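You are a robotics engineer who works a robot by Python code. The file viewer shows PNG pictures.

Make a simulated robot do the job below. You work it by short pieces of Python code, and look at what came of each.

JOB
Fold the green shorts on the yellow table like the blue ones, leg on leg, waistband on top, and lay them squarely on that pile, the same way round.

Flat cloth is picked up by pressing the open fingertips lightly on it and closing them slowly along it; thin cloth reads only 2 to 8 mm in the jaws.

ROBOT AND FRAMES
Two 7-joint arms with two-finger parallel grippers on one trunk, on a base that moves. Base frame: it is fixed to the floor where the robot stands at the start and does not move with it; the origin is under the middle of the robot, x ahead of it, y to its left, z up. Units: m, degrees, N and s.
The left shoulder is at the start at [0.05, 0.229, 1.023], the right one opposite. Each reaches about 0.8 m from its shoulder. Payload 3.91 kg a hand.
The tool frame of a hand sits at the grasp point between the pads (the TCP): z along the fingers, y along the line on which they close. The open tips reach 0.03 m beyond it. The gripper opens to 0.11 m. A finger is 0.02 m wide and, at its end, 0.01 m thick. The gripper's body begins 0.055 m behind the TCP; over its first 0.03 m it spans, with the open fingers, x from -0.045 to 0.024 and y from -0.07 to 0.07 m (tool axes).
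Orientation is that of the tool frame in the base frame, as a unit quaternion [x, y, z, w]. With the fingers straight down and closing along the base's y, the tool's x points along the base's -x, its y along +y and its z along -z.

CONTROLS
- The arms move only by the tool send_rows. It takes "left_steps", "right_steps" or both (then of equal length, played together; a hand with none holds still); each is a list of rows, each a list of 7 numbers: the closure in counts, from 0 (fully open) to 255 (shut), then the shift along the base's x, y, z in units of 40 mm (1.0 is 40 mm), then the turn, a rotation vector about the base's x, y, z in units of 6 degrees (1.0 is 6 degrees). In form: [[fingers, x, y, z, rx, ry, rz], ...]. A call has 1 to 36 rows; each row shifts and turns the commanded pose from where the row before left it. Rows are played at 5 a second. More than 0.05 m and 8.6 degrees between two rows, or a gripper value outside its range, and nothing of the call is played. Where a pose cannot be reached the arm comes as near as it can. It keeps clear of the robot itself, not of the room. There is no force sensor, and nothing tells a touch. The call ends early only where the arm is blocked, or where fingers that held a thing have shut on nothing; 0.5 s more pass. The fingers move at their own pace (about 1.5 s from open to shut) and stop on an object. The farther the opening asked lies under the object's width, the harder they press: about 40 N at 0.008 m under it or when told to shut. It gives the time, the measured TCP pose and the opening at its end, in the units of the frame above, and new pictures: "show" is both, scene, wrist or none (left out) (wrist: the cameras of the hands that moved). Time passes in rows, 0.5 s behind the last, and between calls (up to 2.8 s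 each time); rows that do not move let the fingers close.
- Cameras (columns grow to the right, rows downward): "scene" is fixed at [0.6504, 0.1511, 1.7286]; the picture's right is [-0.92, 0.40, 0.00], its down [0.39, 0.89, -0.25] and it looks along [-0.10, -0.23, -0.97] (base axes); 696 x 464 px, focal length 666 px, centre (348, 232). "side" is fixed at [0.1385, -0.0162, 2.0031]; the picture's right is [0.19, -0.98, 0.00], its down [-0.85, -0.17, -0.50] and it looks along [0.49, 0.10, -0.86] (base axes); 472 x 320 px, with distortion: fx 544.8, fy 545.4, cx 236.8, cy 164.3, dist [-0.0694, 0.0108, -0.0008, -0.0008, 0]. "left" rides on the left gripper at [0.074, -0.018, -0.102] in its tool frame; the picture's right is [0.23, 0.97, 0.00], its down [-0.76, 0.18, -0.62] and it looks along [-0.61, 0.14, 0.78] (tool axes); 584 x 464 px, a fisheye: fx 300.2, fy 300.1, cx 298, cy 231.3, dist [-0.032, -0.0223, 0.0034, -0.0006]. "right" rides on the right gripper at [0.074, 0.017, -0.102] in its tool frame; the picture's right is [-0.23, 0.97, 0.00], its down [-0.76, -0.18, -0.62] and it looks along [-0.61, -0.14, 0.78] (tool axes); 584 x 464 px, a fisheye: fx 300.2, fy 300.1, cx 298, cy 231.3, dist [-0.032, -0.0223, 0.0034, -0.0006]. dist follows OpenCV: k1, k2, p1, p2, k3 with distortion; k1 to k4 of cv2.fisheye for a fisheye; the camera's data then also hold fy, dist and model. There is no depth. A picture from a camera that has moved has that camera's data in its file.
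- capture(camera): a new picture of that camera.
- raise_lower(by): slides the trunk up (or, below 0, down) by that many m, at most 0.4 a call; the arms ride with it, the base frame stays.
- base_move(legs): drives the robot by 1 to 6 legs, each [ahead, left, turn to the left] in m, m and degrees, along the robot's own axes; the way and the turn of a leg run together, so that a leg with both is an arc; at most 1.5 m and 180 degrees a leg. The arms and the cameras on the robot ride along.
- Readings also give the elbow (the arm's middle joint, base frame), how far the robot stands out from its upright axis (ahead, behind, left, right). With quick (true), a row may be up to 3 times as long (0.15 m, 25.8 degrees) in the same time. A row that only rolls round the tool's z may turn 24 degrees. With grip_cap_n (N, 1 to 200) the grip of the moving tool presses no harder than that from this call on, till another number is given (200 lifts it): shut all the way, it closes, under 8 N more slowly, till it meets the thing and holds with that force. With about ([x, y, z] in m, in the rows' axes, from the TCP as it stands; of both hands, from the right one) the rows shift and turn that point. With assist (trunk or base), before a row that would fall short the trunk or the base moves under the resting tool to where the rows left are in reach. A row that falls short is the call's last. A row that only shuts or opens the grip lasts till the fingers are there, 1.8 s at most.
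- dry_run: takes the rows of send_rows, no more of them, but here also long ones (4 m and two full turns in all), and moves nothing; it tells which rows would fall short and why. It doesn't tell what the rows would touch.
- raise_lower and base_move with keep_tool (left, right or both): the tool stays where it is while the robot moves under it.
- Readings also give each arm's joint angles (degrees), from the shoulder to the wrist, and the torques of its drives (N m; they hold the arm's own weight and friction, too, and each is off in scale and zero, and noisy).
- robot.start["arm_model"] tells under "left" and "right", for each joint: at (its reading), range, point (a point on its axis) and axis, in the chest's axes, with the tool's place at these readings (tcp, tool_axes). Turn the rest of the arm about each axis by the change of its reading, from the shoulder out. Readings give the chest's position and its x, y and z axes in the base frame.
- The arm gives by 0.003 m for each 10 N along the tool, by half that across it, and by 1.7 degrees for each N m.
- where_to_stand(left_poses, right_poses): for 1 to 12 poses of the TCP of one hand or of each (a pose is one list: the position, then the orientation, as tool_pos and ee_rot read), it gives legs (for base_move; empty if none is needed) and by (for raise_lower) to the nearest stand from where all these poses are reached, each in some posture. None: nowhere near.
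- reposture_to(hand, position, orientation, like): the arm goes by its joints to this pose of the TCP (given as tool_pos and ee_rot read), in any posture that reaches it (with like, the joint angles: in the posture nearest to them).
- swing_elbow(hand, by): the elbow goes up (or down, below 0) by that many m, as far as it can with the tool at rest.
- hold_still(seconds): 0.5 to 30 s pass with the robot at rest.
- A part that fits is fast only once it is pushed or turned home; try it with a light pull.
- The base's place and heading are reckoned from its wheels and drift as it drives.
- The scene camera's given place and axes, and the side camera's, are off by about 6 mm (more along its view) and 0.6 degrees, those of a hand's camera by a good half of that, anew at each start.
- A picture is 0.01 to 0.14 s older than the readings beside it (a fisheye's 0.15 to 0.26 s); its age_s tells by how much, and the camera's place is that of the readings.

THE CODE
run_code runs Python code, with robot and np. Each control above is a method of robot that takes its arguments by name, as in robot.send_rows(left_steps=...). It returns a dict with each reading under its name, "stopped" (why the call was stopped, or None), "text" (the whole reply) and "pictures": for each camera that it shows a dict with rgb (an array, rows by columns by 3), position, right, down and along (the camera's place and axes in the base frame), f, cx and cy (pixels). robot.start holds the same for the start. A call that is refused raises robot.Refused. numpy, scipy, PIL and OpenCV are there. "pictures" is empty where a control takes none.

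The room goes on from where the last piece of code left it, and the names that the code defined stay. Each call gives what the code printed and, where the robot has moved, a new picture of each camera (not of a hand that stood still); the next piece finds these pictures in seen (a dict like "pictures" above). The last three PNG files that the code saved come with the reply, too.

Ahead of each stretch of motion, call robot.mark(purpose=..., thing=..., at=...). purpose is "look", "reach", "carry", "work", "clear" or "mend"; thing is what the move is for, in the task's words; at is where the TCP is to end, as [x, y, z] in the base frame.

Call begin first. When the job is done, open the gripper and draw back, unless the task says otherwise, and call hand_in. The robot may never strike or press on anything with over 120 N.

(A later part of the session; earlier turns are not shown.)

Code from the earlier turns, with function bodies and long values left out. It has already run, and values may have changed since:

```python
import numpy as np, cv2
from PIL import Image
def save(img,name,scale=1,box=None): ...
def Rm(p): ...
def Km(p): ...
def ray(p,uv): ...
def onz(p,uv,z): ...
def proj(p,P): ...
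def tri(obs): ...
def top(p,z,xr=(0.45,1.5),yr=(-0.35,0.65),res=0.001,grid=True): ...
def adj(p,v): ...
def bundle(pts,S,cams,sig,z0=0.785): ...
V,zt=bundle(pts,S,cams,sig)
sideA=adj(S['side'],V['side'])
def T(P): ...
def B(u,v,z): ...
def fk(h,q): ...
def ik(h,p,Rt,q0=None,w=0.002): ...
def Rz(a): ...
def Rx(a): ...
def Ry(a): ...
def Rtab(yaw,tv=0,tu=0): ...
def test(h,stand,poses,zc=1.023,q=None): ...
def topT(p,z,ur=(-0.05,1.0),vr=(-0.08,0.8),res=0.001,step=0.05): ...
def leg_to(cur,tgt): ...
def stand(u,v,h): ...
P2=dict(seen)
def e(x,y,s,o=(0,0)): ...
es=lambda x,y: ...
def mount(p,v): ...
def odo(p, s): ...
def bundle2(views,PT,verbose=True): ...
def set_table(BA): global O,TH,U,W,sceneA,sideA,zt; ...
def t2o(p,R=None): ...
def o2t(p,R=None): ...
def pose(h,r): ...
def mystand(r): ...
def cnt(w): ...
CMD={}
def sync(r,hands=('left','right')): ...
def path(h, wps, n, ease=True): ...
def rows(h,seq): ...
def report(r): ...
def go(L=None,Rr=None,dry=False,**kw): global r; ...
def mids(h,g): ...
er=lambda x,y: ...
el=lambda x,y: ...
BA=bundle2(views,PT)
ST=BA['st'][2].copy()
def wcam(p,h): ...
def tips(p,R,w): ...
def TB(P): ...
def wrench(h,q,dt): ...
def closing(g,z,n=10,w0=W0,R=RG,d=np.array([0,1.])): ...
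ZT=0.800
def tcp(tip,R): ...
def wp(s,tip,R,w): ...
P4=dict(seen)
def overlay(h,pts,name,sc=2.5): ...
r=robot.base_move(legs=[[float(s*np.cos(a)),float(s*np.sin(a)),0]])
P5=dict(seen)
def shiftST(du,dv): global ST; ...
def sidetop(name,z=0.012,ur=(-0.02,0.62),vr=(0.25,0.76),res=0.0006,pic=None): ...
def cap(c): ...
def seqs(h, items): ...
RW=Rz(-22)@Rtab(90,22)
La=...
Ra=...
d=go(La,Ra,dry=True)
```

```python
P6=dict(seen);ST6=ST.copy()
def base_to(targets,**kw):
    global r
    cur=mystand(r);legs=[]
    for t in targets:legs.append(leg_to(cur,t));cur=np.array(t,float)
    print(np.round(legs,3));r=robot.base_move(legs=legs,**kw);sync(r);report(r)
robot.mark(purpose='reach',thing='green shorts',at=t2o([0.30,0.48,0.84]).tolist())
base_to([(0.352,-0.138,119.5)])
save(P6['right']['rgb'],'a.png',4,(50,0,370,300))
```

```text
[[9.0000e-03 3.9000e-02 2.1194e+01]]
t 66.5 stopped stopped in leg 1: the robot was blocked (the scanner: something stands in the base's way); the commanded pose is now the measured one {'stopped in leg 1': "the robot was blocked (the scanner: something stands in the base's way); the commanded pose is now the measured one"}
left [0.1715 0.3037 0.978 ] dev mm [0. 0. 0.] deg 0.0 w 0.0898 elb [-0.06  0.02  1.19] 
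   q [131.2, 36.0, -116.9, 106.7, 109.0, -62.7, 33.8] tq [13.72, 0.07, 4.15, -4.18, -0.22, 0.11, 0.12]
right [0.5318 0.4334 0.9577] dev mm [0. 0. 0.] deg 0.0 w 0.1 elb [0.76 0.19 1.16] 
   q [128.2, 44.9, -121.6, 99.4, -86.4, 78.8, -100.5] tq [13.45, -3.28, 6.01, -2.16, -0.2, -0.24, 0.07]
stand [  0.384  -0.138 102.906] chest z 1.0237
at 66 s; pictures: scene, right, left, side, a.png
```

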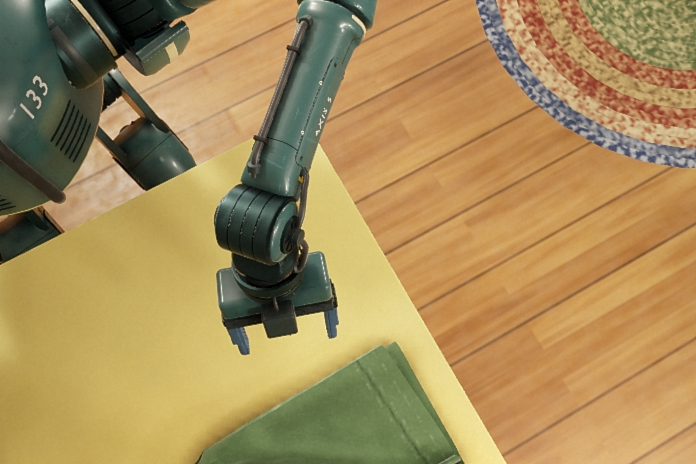

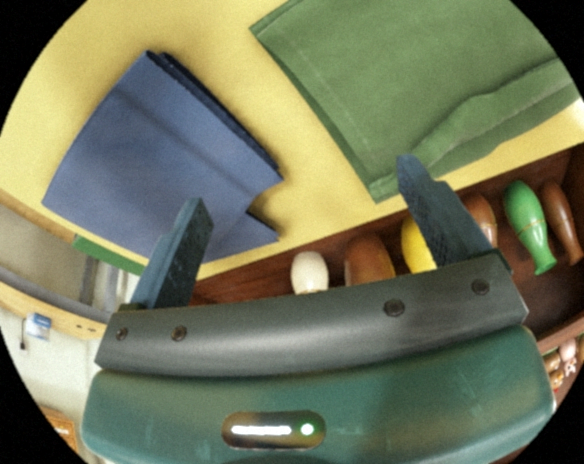

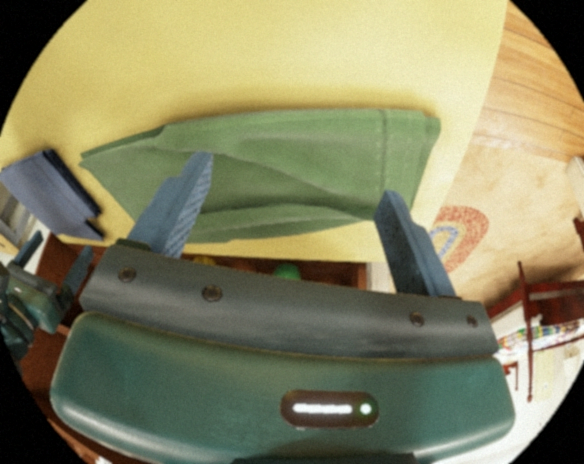

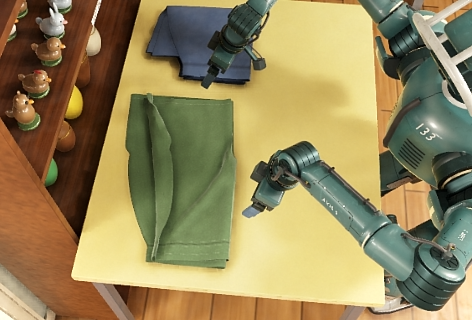

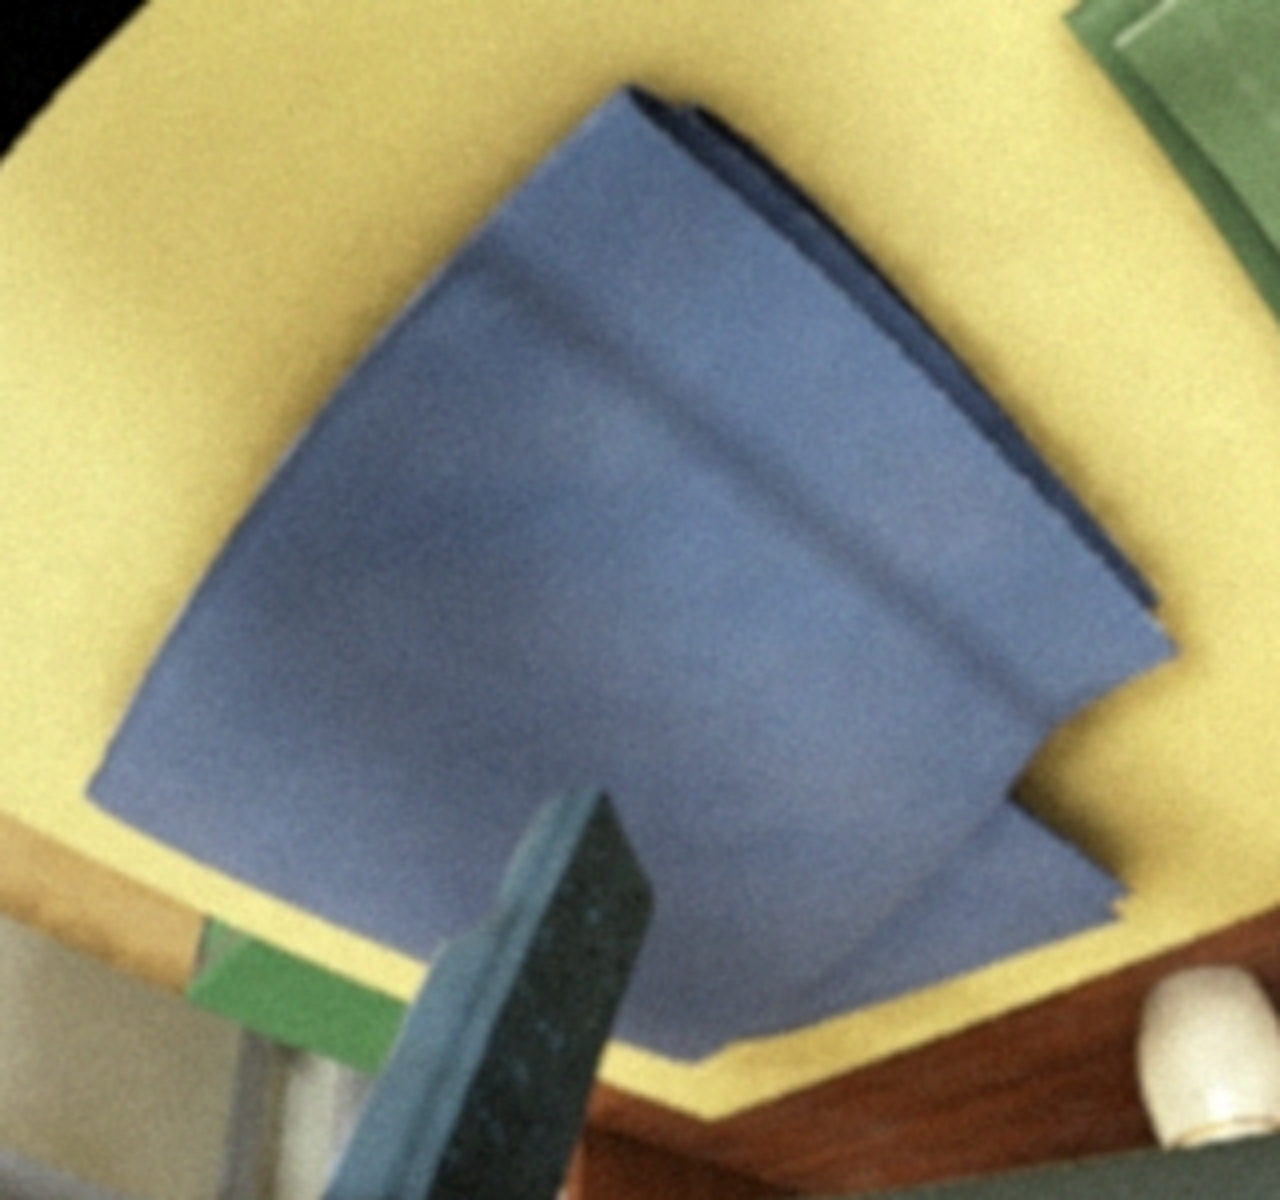

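```python
P7=dict(seen)
def wcamS(p,h,st): return odo(mount(p,BA['mount'][h]),st)
c2=BA['C']['r2'];c6=wcamS(P6['right'],'right',ST6);c7=wcam(P7['right'],'right');c4=wcamS(P4['right'],'right',BA['st'][2]);c3=BA['C']['r3']
ims=[topT(c,0.0,(0.3,2.6),(-1.3,1.3),0.004,0.25) for c in(c2,c4,sideA,wcamS(P5['right'],'right',ST6))]
Image.fromarray(np.vstack([np.hstack(ims[:2]),np.hstack(ims[2:])])).save('a.png')
save(P2['right']['rgb'],'b.png',5,(0,80,200,420))
save(P6['right']['rgb'],'c.png',5,(0,150,220,420))
```

```text
at 66 s; pictures: a.png, b.png, c.png
```

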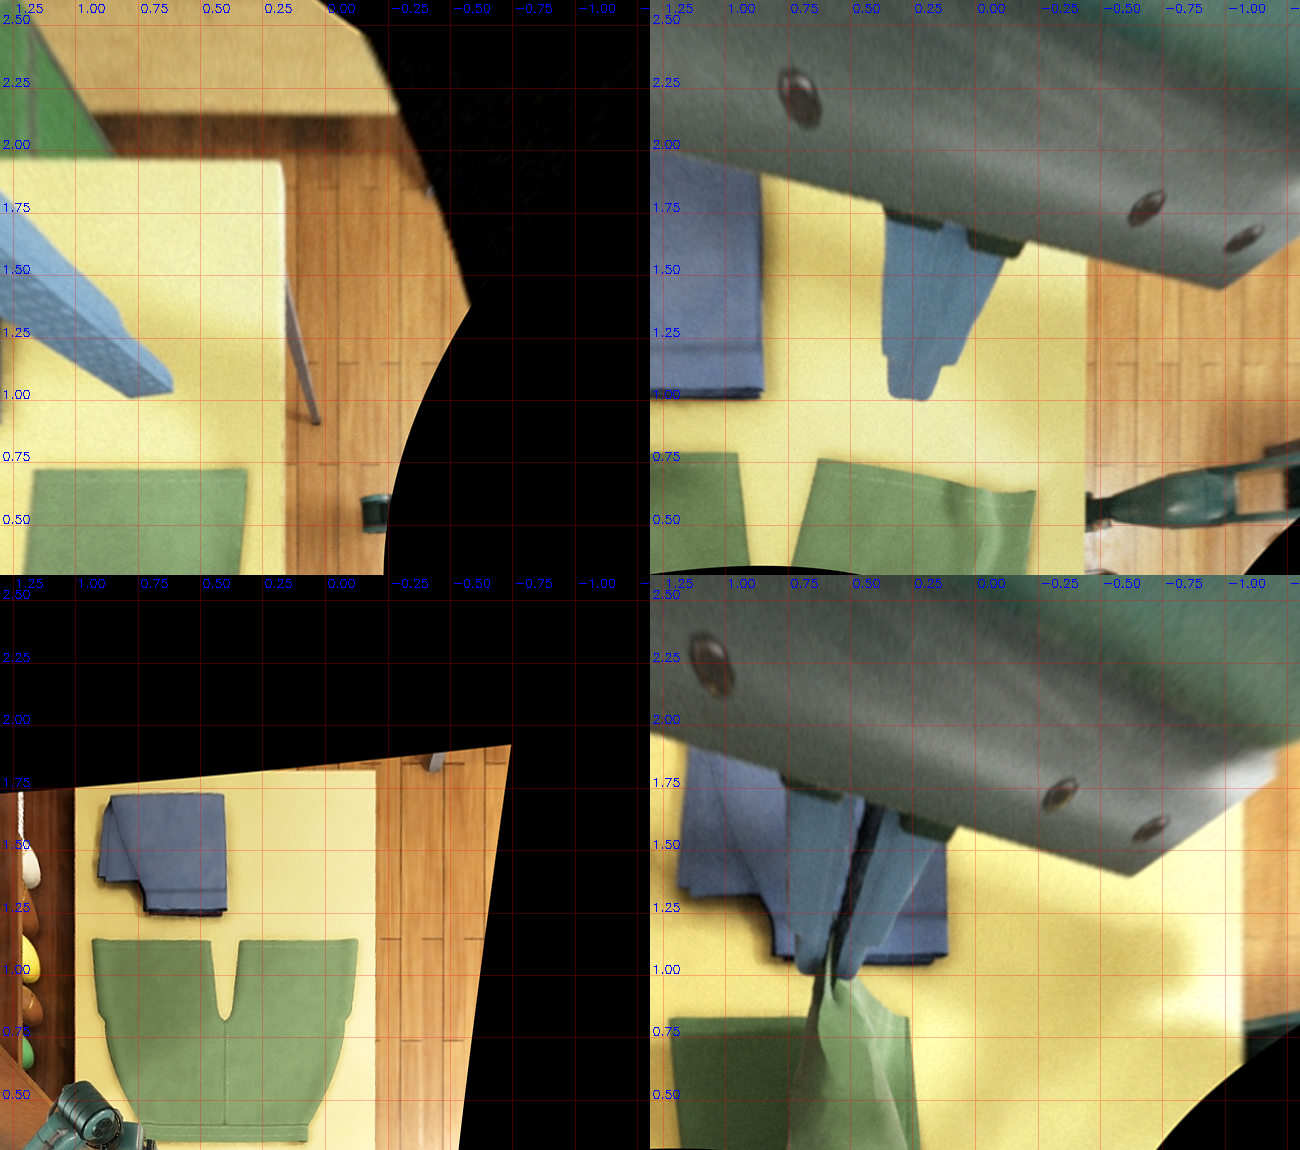

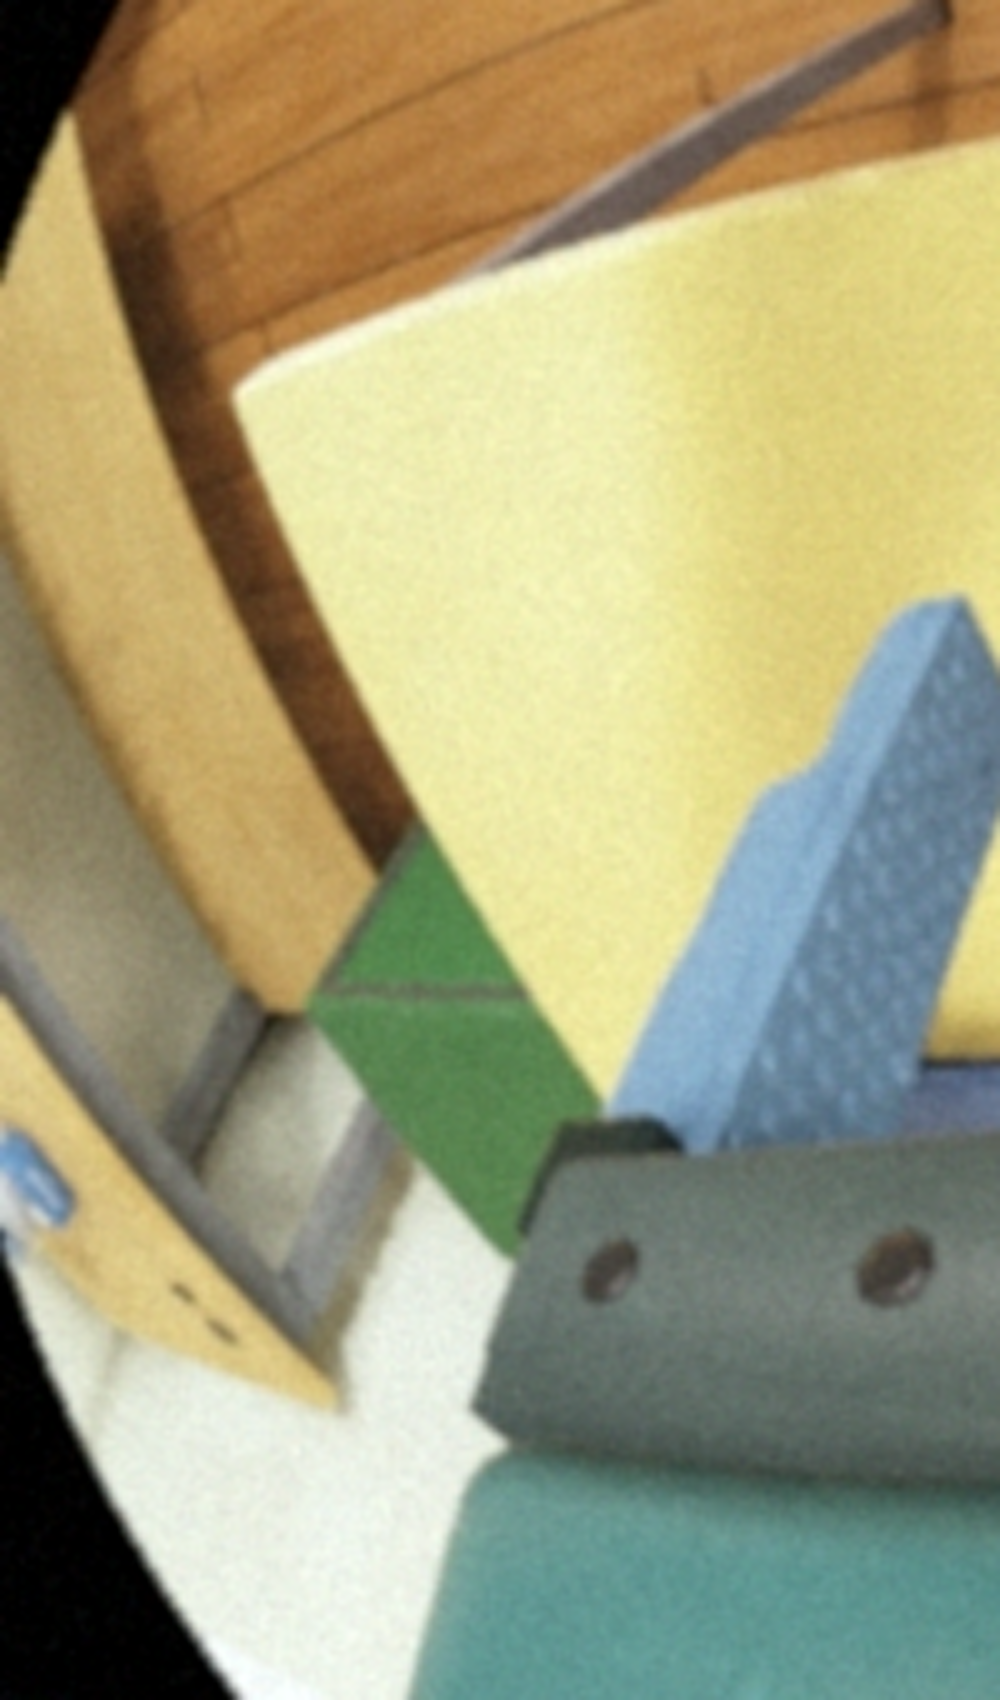

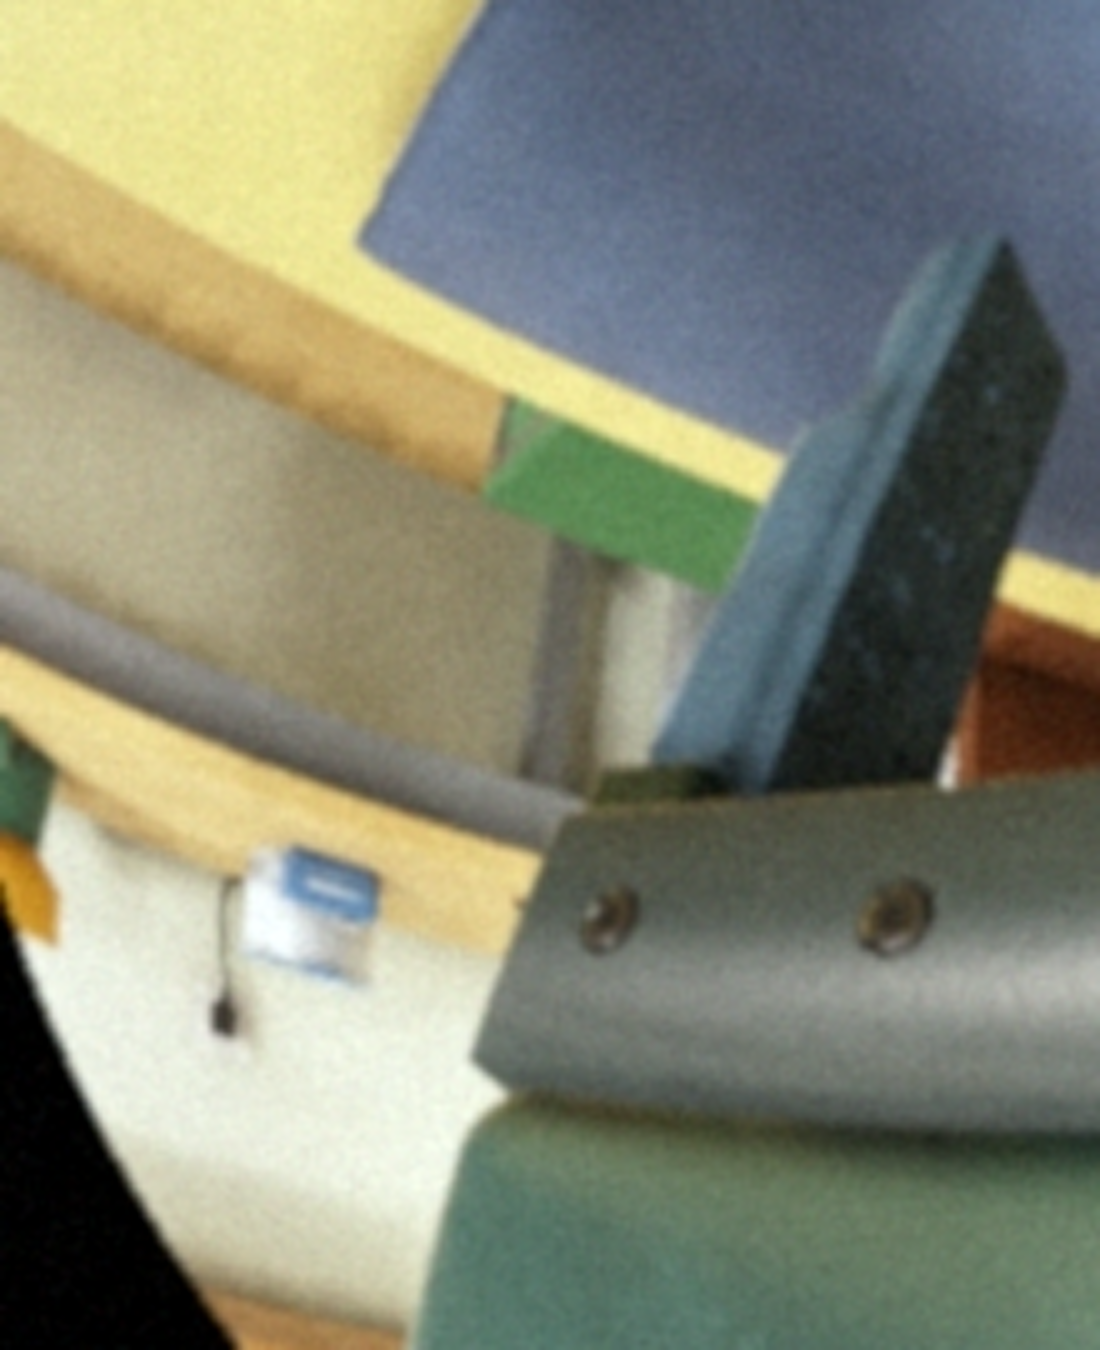

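```python
print(r['stands out'])
def triT(obs):X,e_=tri(obs);return T(X)[0],e_
print('crate corner',triT([(c2,(62,279.5)),(c6,(97,248.5))]))
print('crate line',[T(onz(c2,[(62,279.5),(83,245),(104,279),(103,331)],z)).round(2).tolist() for z in(0.3,0.4,0.5)])
print('bench top corner',triT([(c2,(68,362)),(c7,(107,330))]))
e6=lambda x,y:e(x,y,4,(50,0))
PILE={}
for n,a,b in(('NR',es(758,316),e6(623,92)),('NL',es(487,298),e6(1181,651)),('FR',es(776,44),e6(85,793)),('FL',es(428,25),e6(697,1066)),('hem top',es(366,220),e6(1131,889)),('hem low',es(346,208),e6(1125,913))):
    PILE[n]=triT([(sideA,a),(c6,b)]);print(n,PILE[n])
print('table FL',T(onz(c6,[e6(713,1119)],zt)))
```

```text
[0.57, 0.3, 0.46, 0.51]
crate corner (array([1.6012, 0.6154, 0.5447]), [0.0012, 0.0012])
crate line [[[2.03, 0.88, 0.3], [1.6, 0.61, 0.3], [1.6, 0.86, 0.3], [2.03, 1.43, 0.3]], [[1.85, 0.77, 0.4], [1.47, 0.54, 0.4], [1.47, 0.76, 0.4], [1.85, 1.26, 0.4]], [[1.68, 0.66, 0.5], [1.34, 0.46, 0.5], [1.34, 0.65, 0.5], [1.67, 1.09, 0.5]]]
bench top corner (array([1.5465, 0.8143, 0.8506]), [0.0153, 0.0153])
NR (array([0.602 , 0.3562, 0.8144]), [0.0001, 0.0001])
NL (array([0.5981, 0.547 , 0.8191]), [0.0007, 0.0007])
FR (array([0.8488, 0.362 , 0.8341]), [0.0002, 0.0002])
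FL (array([0.855 , 0.6281, 0.8272]), [0.0018, 0.0018])
hem top (array([0.6659, 0.6453, 0.8161]), [0.0015, 0.0015])
hem low (array([0.6774, 0.6623, 0.8138]), [0.0011, 0.0011])
table FL [[0.9567 0.7314 0.7957]]
at 66 s; pictures: none, as the robot has not moved
```

```python
base_to([(0.432,-0.139,118)])
```

```text
[[-0.018 -0.045 15.094]]
t 68.6 stopped stopped in leg 1: the robot was blocked (the scanner: something stands in the base's way); the commanded pose is now the measured one {'stopped in leg 1': "the robot was blocked (the scanner: something stands in the base's way); the commanded pose is now the measured one"}
left [0.1684 0.3006 0.9778] dev mm [0. 0. 0.] deg 0.0 w 0.0898 elb [-0.06  0.02  1.19] 
   q [131.2, 36.0, -116.9, 106.7, 109.0, -62.7, 33.8] tq [13.73, -0.05, 4.22, -4.19, -0.23, 0.12, 0.1]
right [0.527  0.4348 0.9577] dev mm [0. 0. 0.] deg 0.0 w 0.1 elb [0.76 0.2  1.16] 
   q [128.2, 44.9, -121.6, 99.4, -86.4, 78.8, -100.5] tq [13.59, -3.15, 5.99, -2.14, -0.21, -0.26, 0.06]
stand [  0.387  -0.138 103.406] chest z 1.0233
at 69 s; pictures: scene, right, left, side
```

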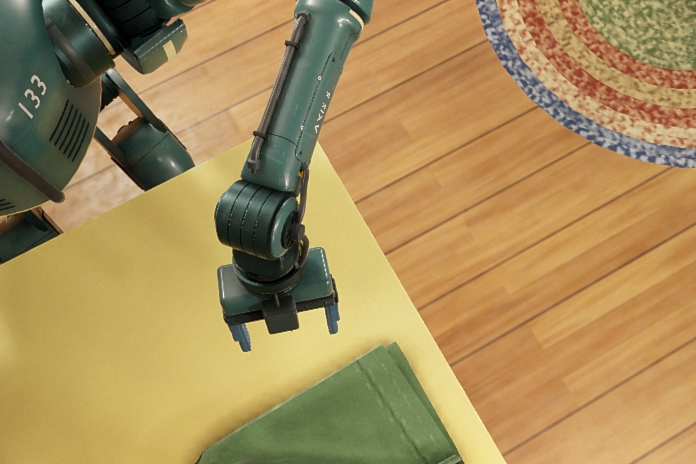

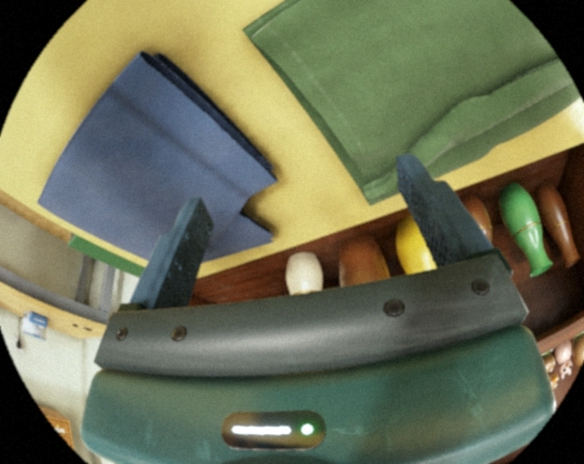

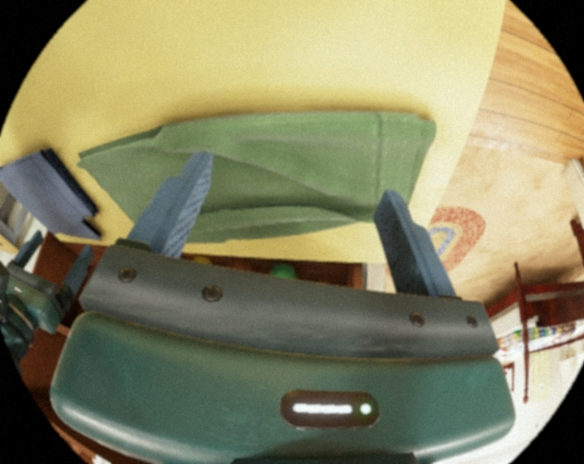

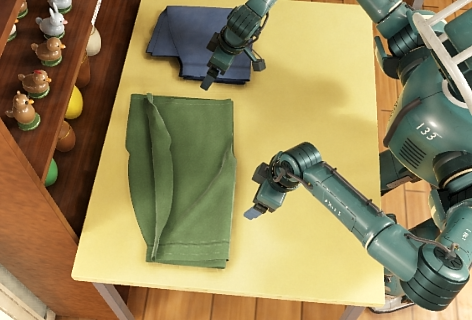

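```python
P8=dict(seen)
save(seen['left']['rgb'],'a.png',4,(60,90,460,290))
save(seen['right']['rgb'],'b.png',4,(230,0,584,260))
c8=wcam(seen['right'],'right');cl=wcam(seen['left'],'left')
Image.fromarray(np.hstack([topT(c8,zt+0.02,(-0.03,0.98),(0.25,0.76),0.001),topT(cl,zt+0.02,(-0.03,0.98),(0.25,0.76),0.001),topT(dict(sideA,rgb=seen['side']['rgb']),zt+0.02,(-0.03,0.98),(0.25,0.76),0.001)])).save('c.png')
```

```text
at 69 s; pictures: a.png, b.png, c.png
```

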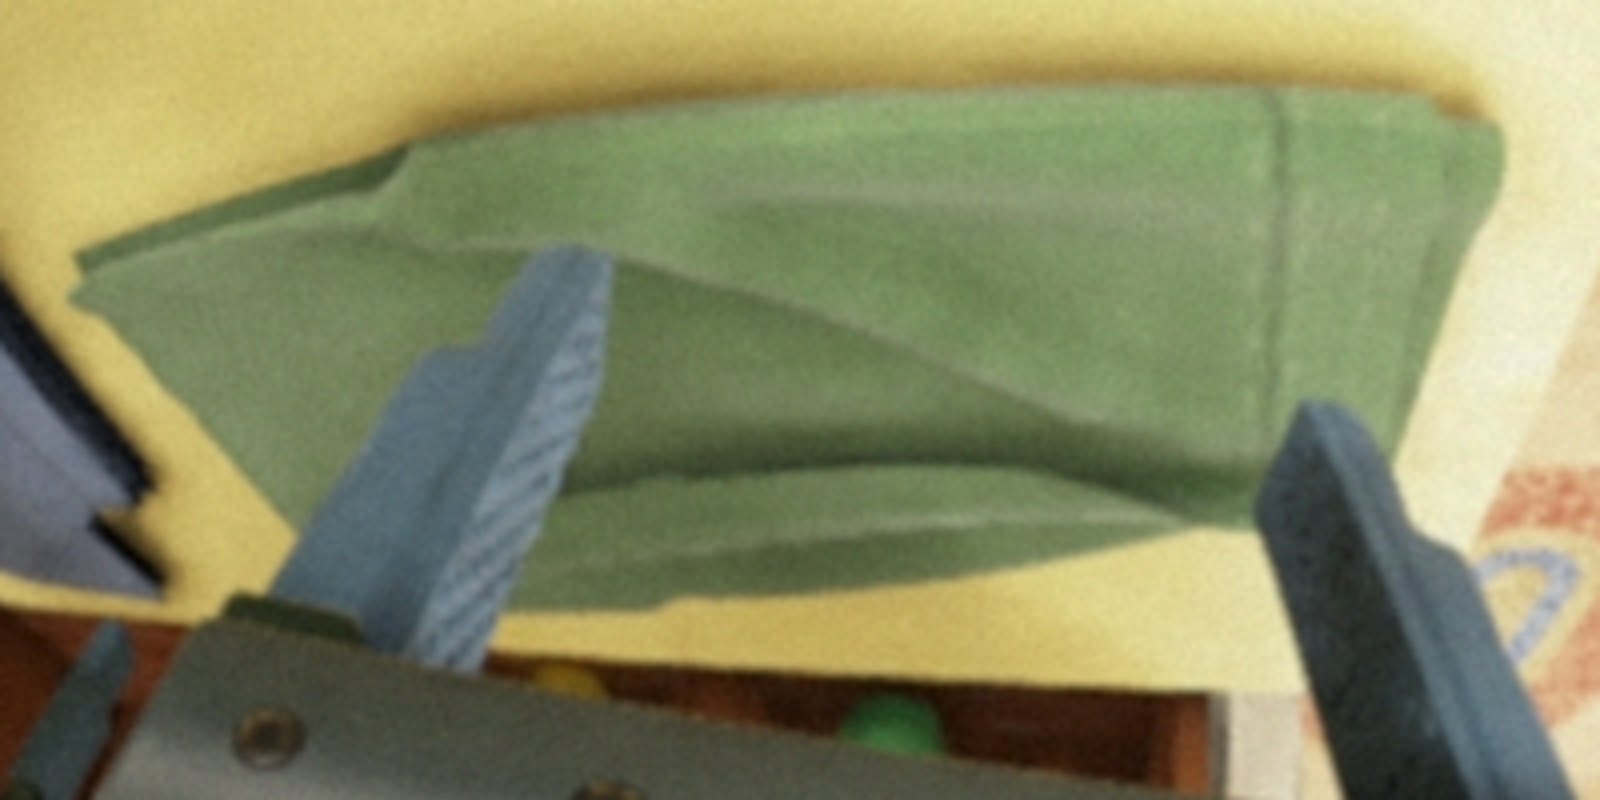

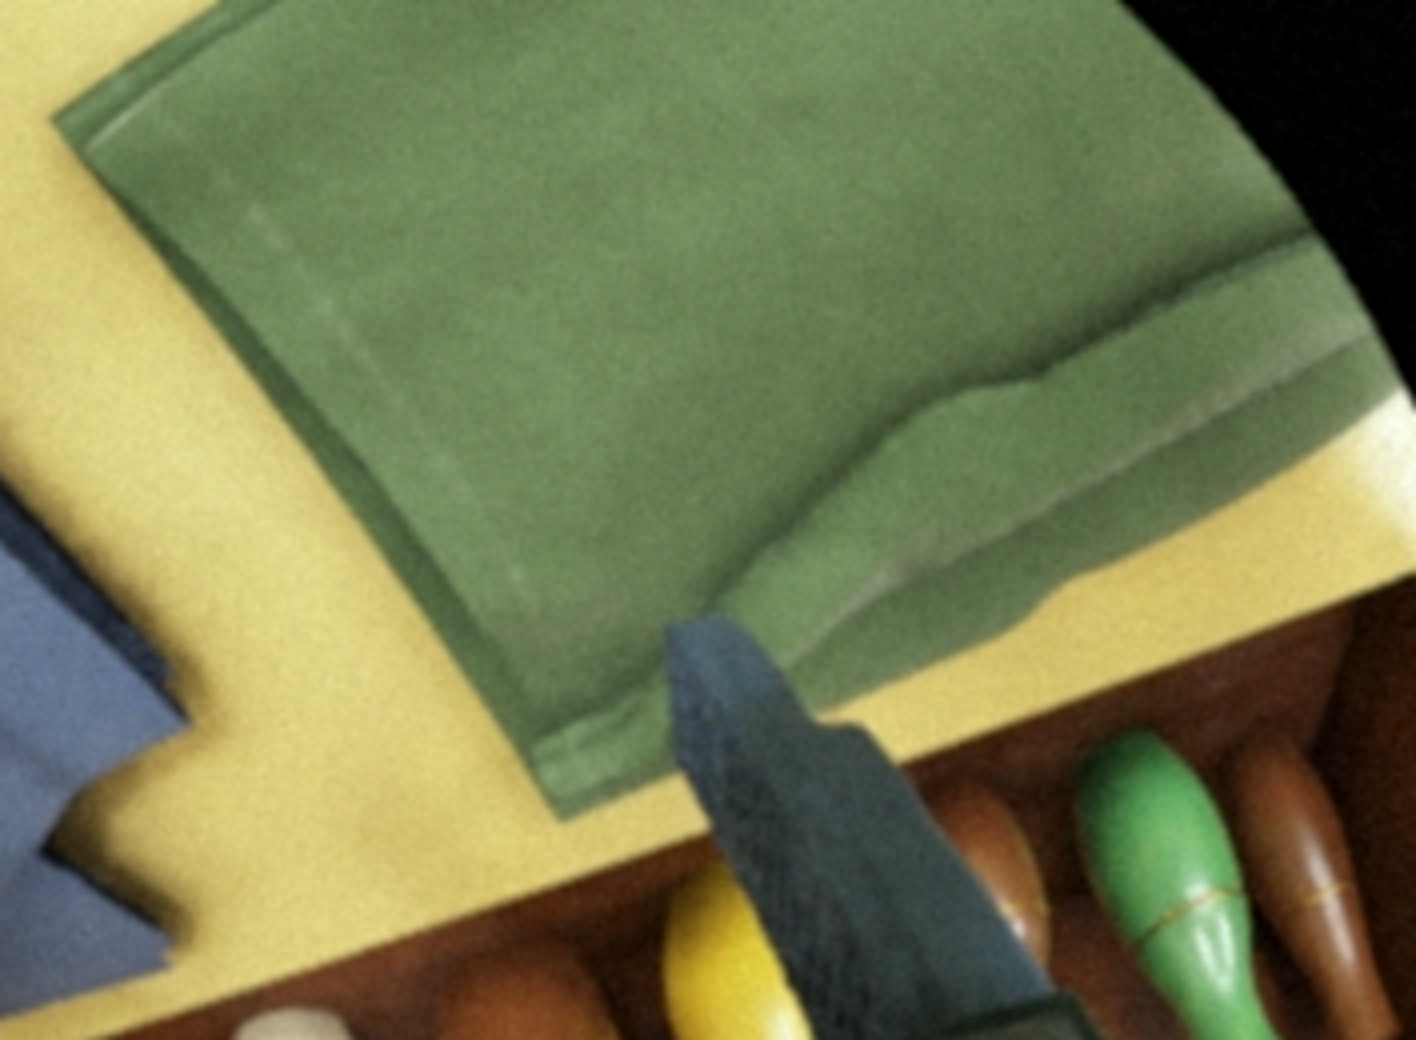

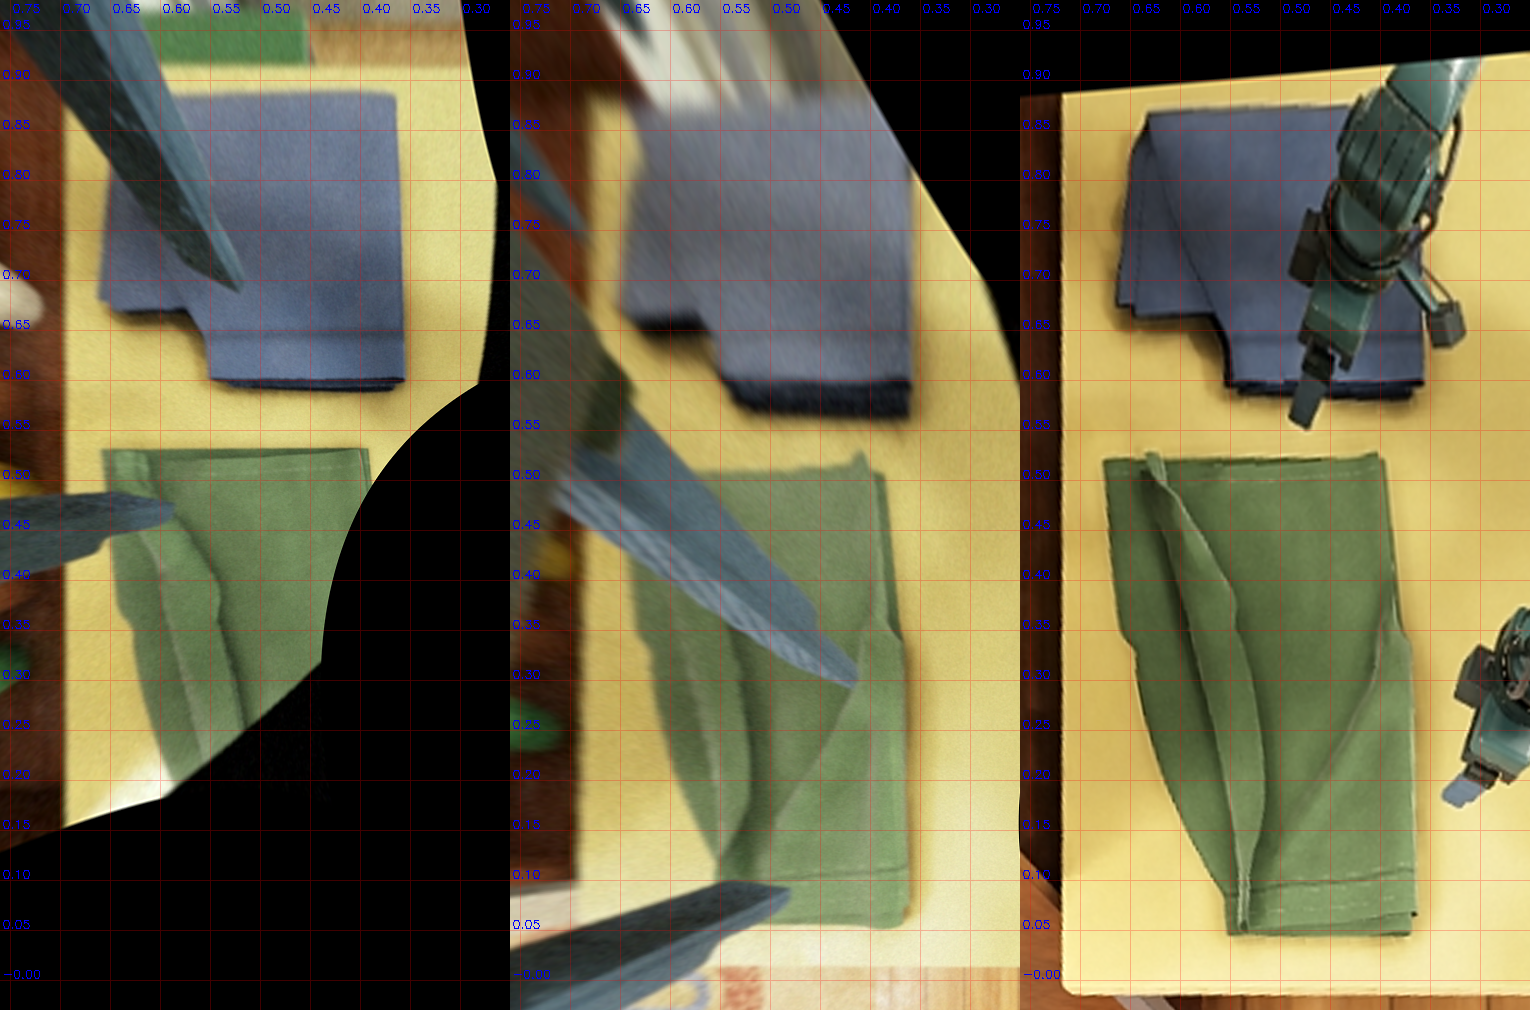

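```python
def Rs(yaw,tilt): return Rz(yaw)@Rtab(90,tilt)
Ra=seqs('right',[(12,[wp(0.65,(0.375,0.475,0.86),Rs(8,29),0.10),wp(1,(0.345,0.492,0.817),Rs(14,30),0.10)],True),
   (11,[wp(0.5,(0.328,0.565,0.817),Rs(14,34),0.10),wp(0.8,(0.317,0.61,0.822),Rs(14,38),0.10),wp(1,(0.311,0.638,0.829),Rs(14,40),0.10)],False),
   (5,[wp(0.5,(0.312,0.638,0.86),Rs(12,41),0.10),wp(1,(0.325,0.61,0.885),Rs(6,38),0.095)],False)])
d=go(None,Ra,dry=True)
if 'every row' in d['text']:
    robot.mark(purpose='work',thing='green shorts',at=t2o(Ra[22][0]).tolist())
    go(None,Ra);sidetop('a.png',pic=cap('side'))
```

```text
right_steps max step 0.026 m 4.0 deg
every row is in reach
t 74.8 stopped None {"right joints allow a turn about the tool's z of": [300.0, -40.0]}
left [0.1683 0.3006 0.9778] dev mm [-0.1  0.   0. ] deg 0.2 w 0.0898 elb [-0.06  0.02  1.19] 
   q [131.2, 36.0, -116.9, 106.6, 109.1, -62.8, 33.8] tq [14.08, -0.03, 4.13, -4.18, -0.24, 0.11, 0.12]
right [0.3268 0.5917 0.9086] dev mm [-0.1  0.1 -0. ] deg 0.2 w 0.0942 elb [0.55 0.27 1.09] 
   q [103.6, 8.5, -114.5, 48.8, -95.5, 57.0, -125.5] tq [19.13, -0.23, 4.35, -2.22, -0.26, -0.48, 0.04]
stand [  0.387  -0.138 103.406] chest z 1.0228
at 75 s; pictures: scene, right, side, a.png
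```

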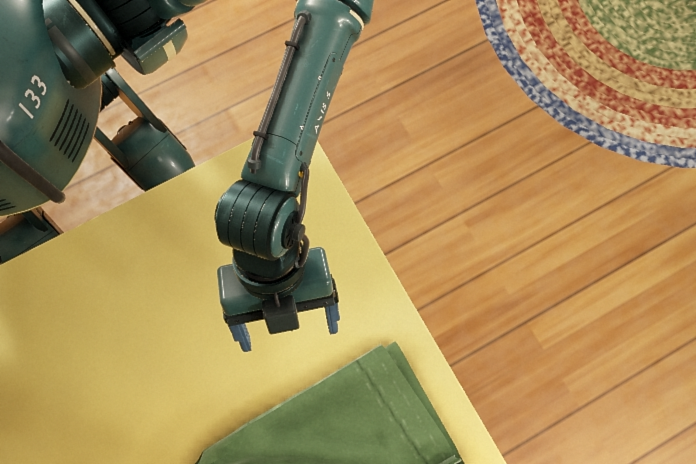

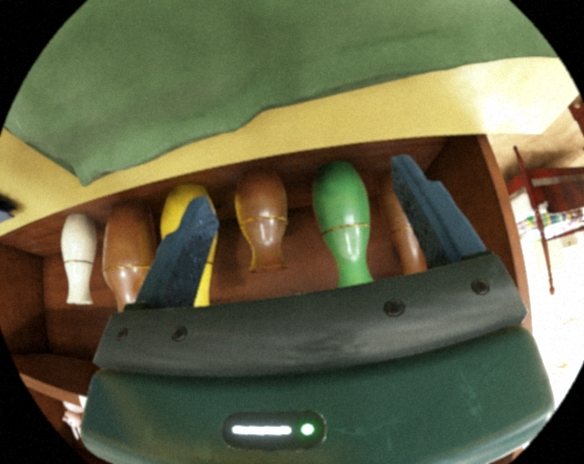

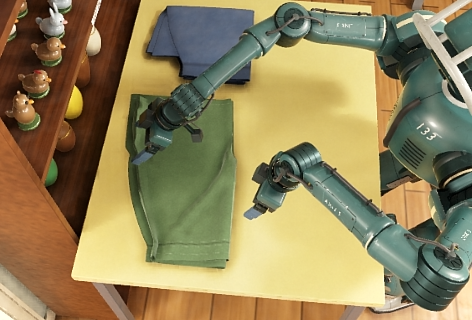

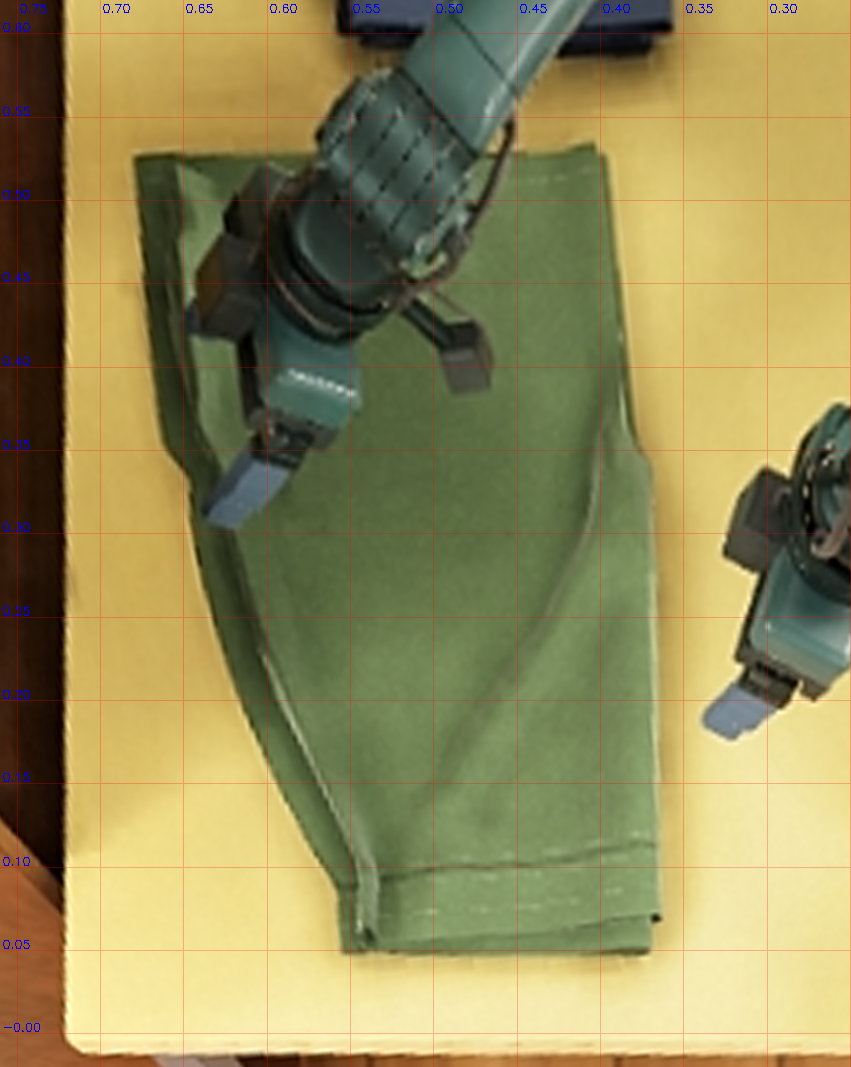

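```python
pl=cap('left')
save(seen['right']['rgb'],'a.png',2.7,(0,0,584,240))
save(pl['rgb'],'b.png',4,(60,90,460,290))
Image.fromarray(np.hstack([cv2.resize(seen['side']['rgb'][85:175,115:185],None,fx=11,fy=11,interpolation=cv2.INTER_CUBIC),cv2.resize(seen['side']['rgb'][185:275,120:190],None,fx=11,fy=11,interpolation=cv2.INTER_CUBIC)])).save('c.png')
```

```text
at 75 s; pictures: a.png, b.png, c.png
```

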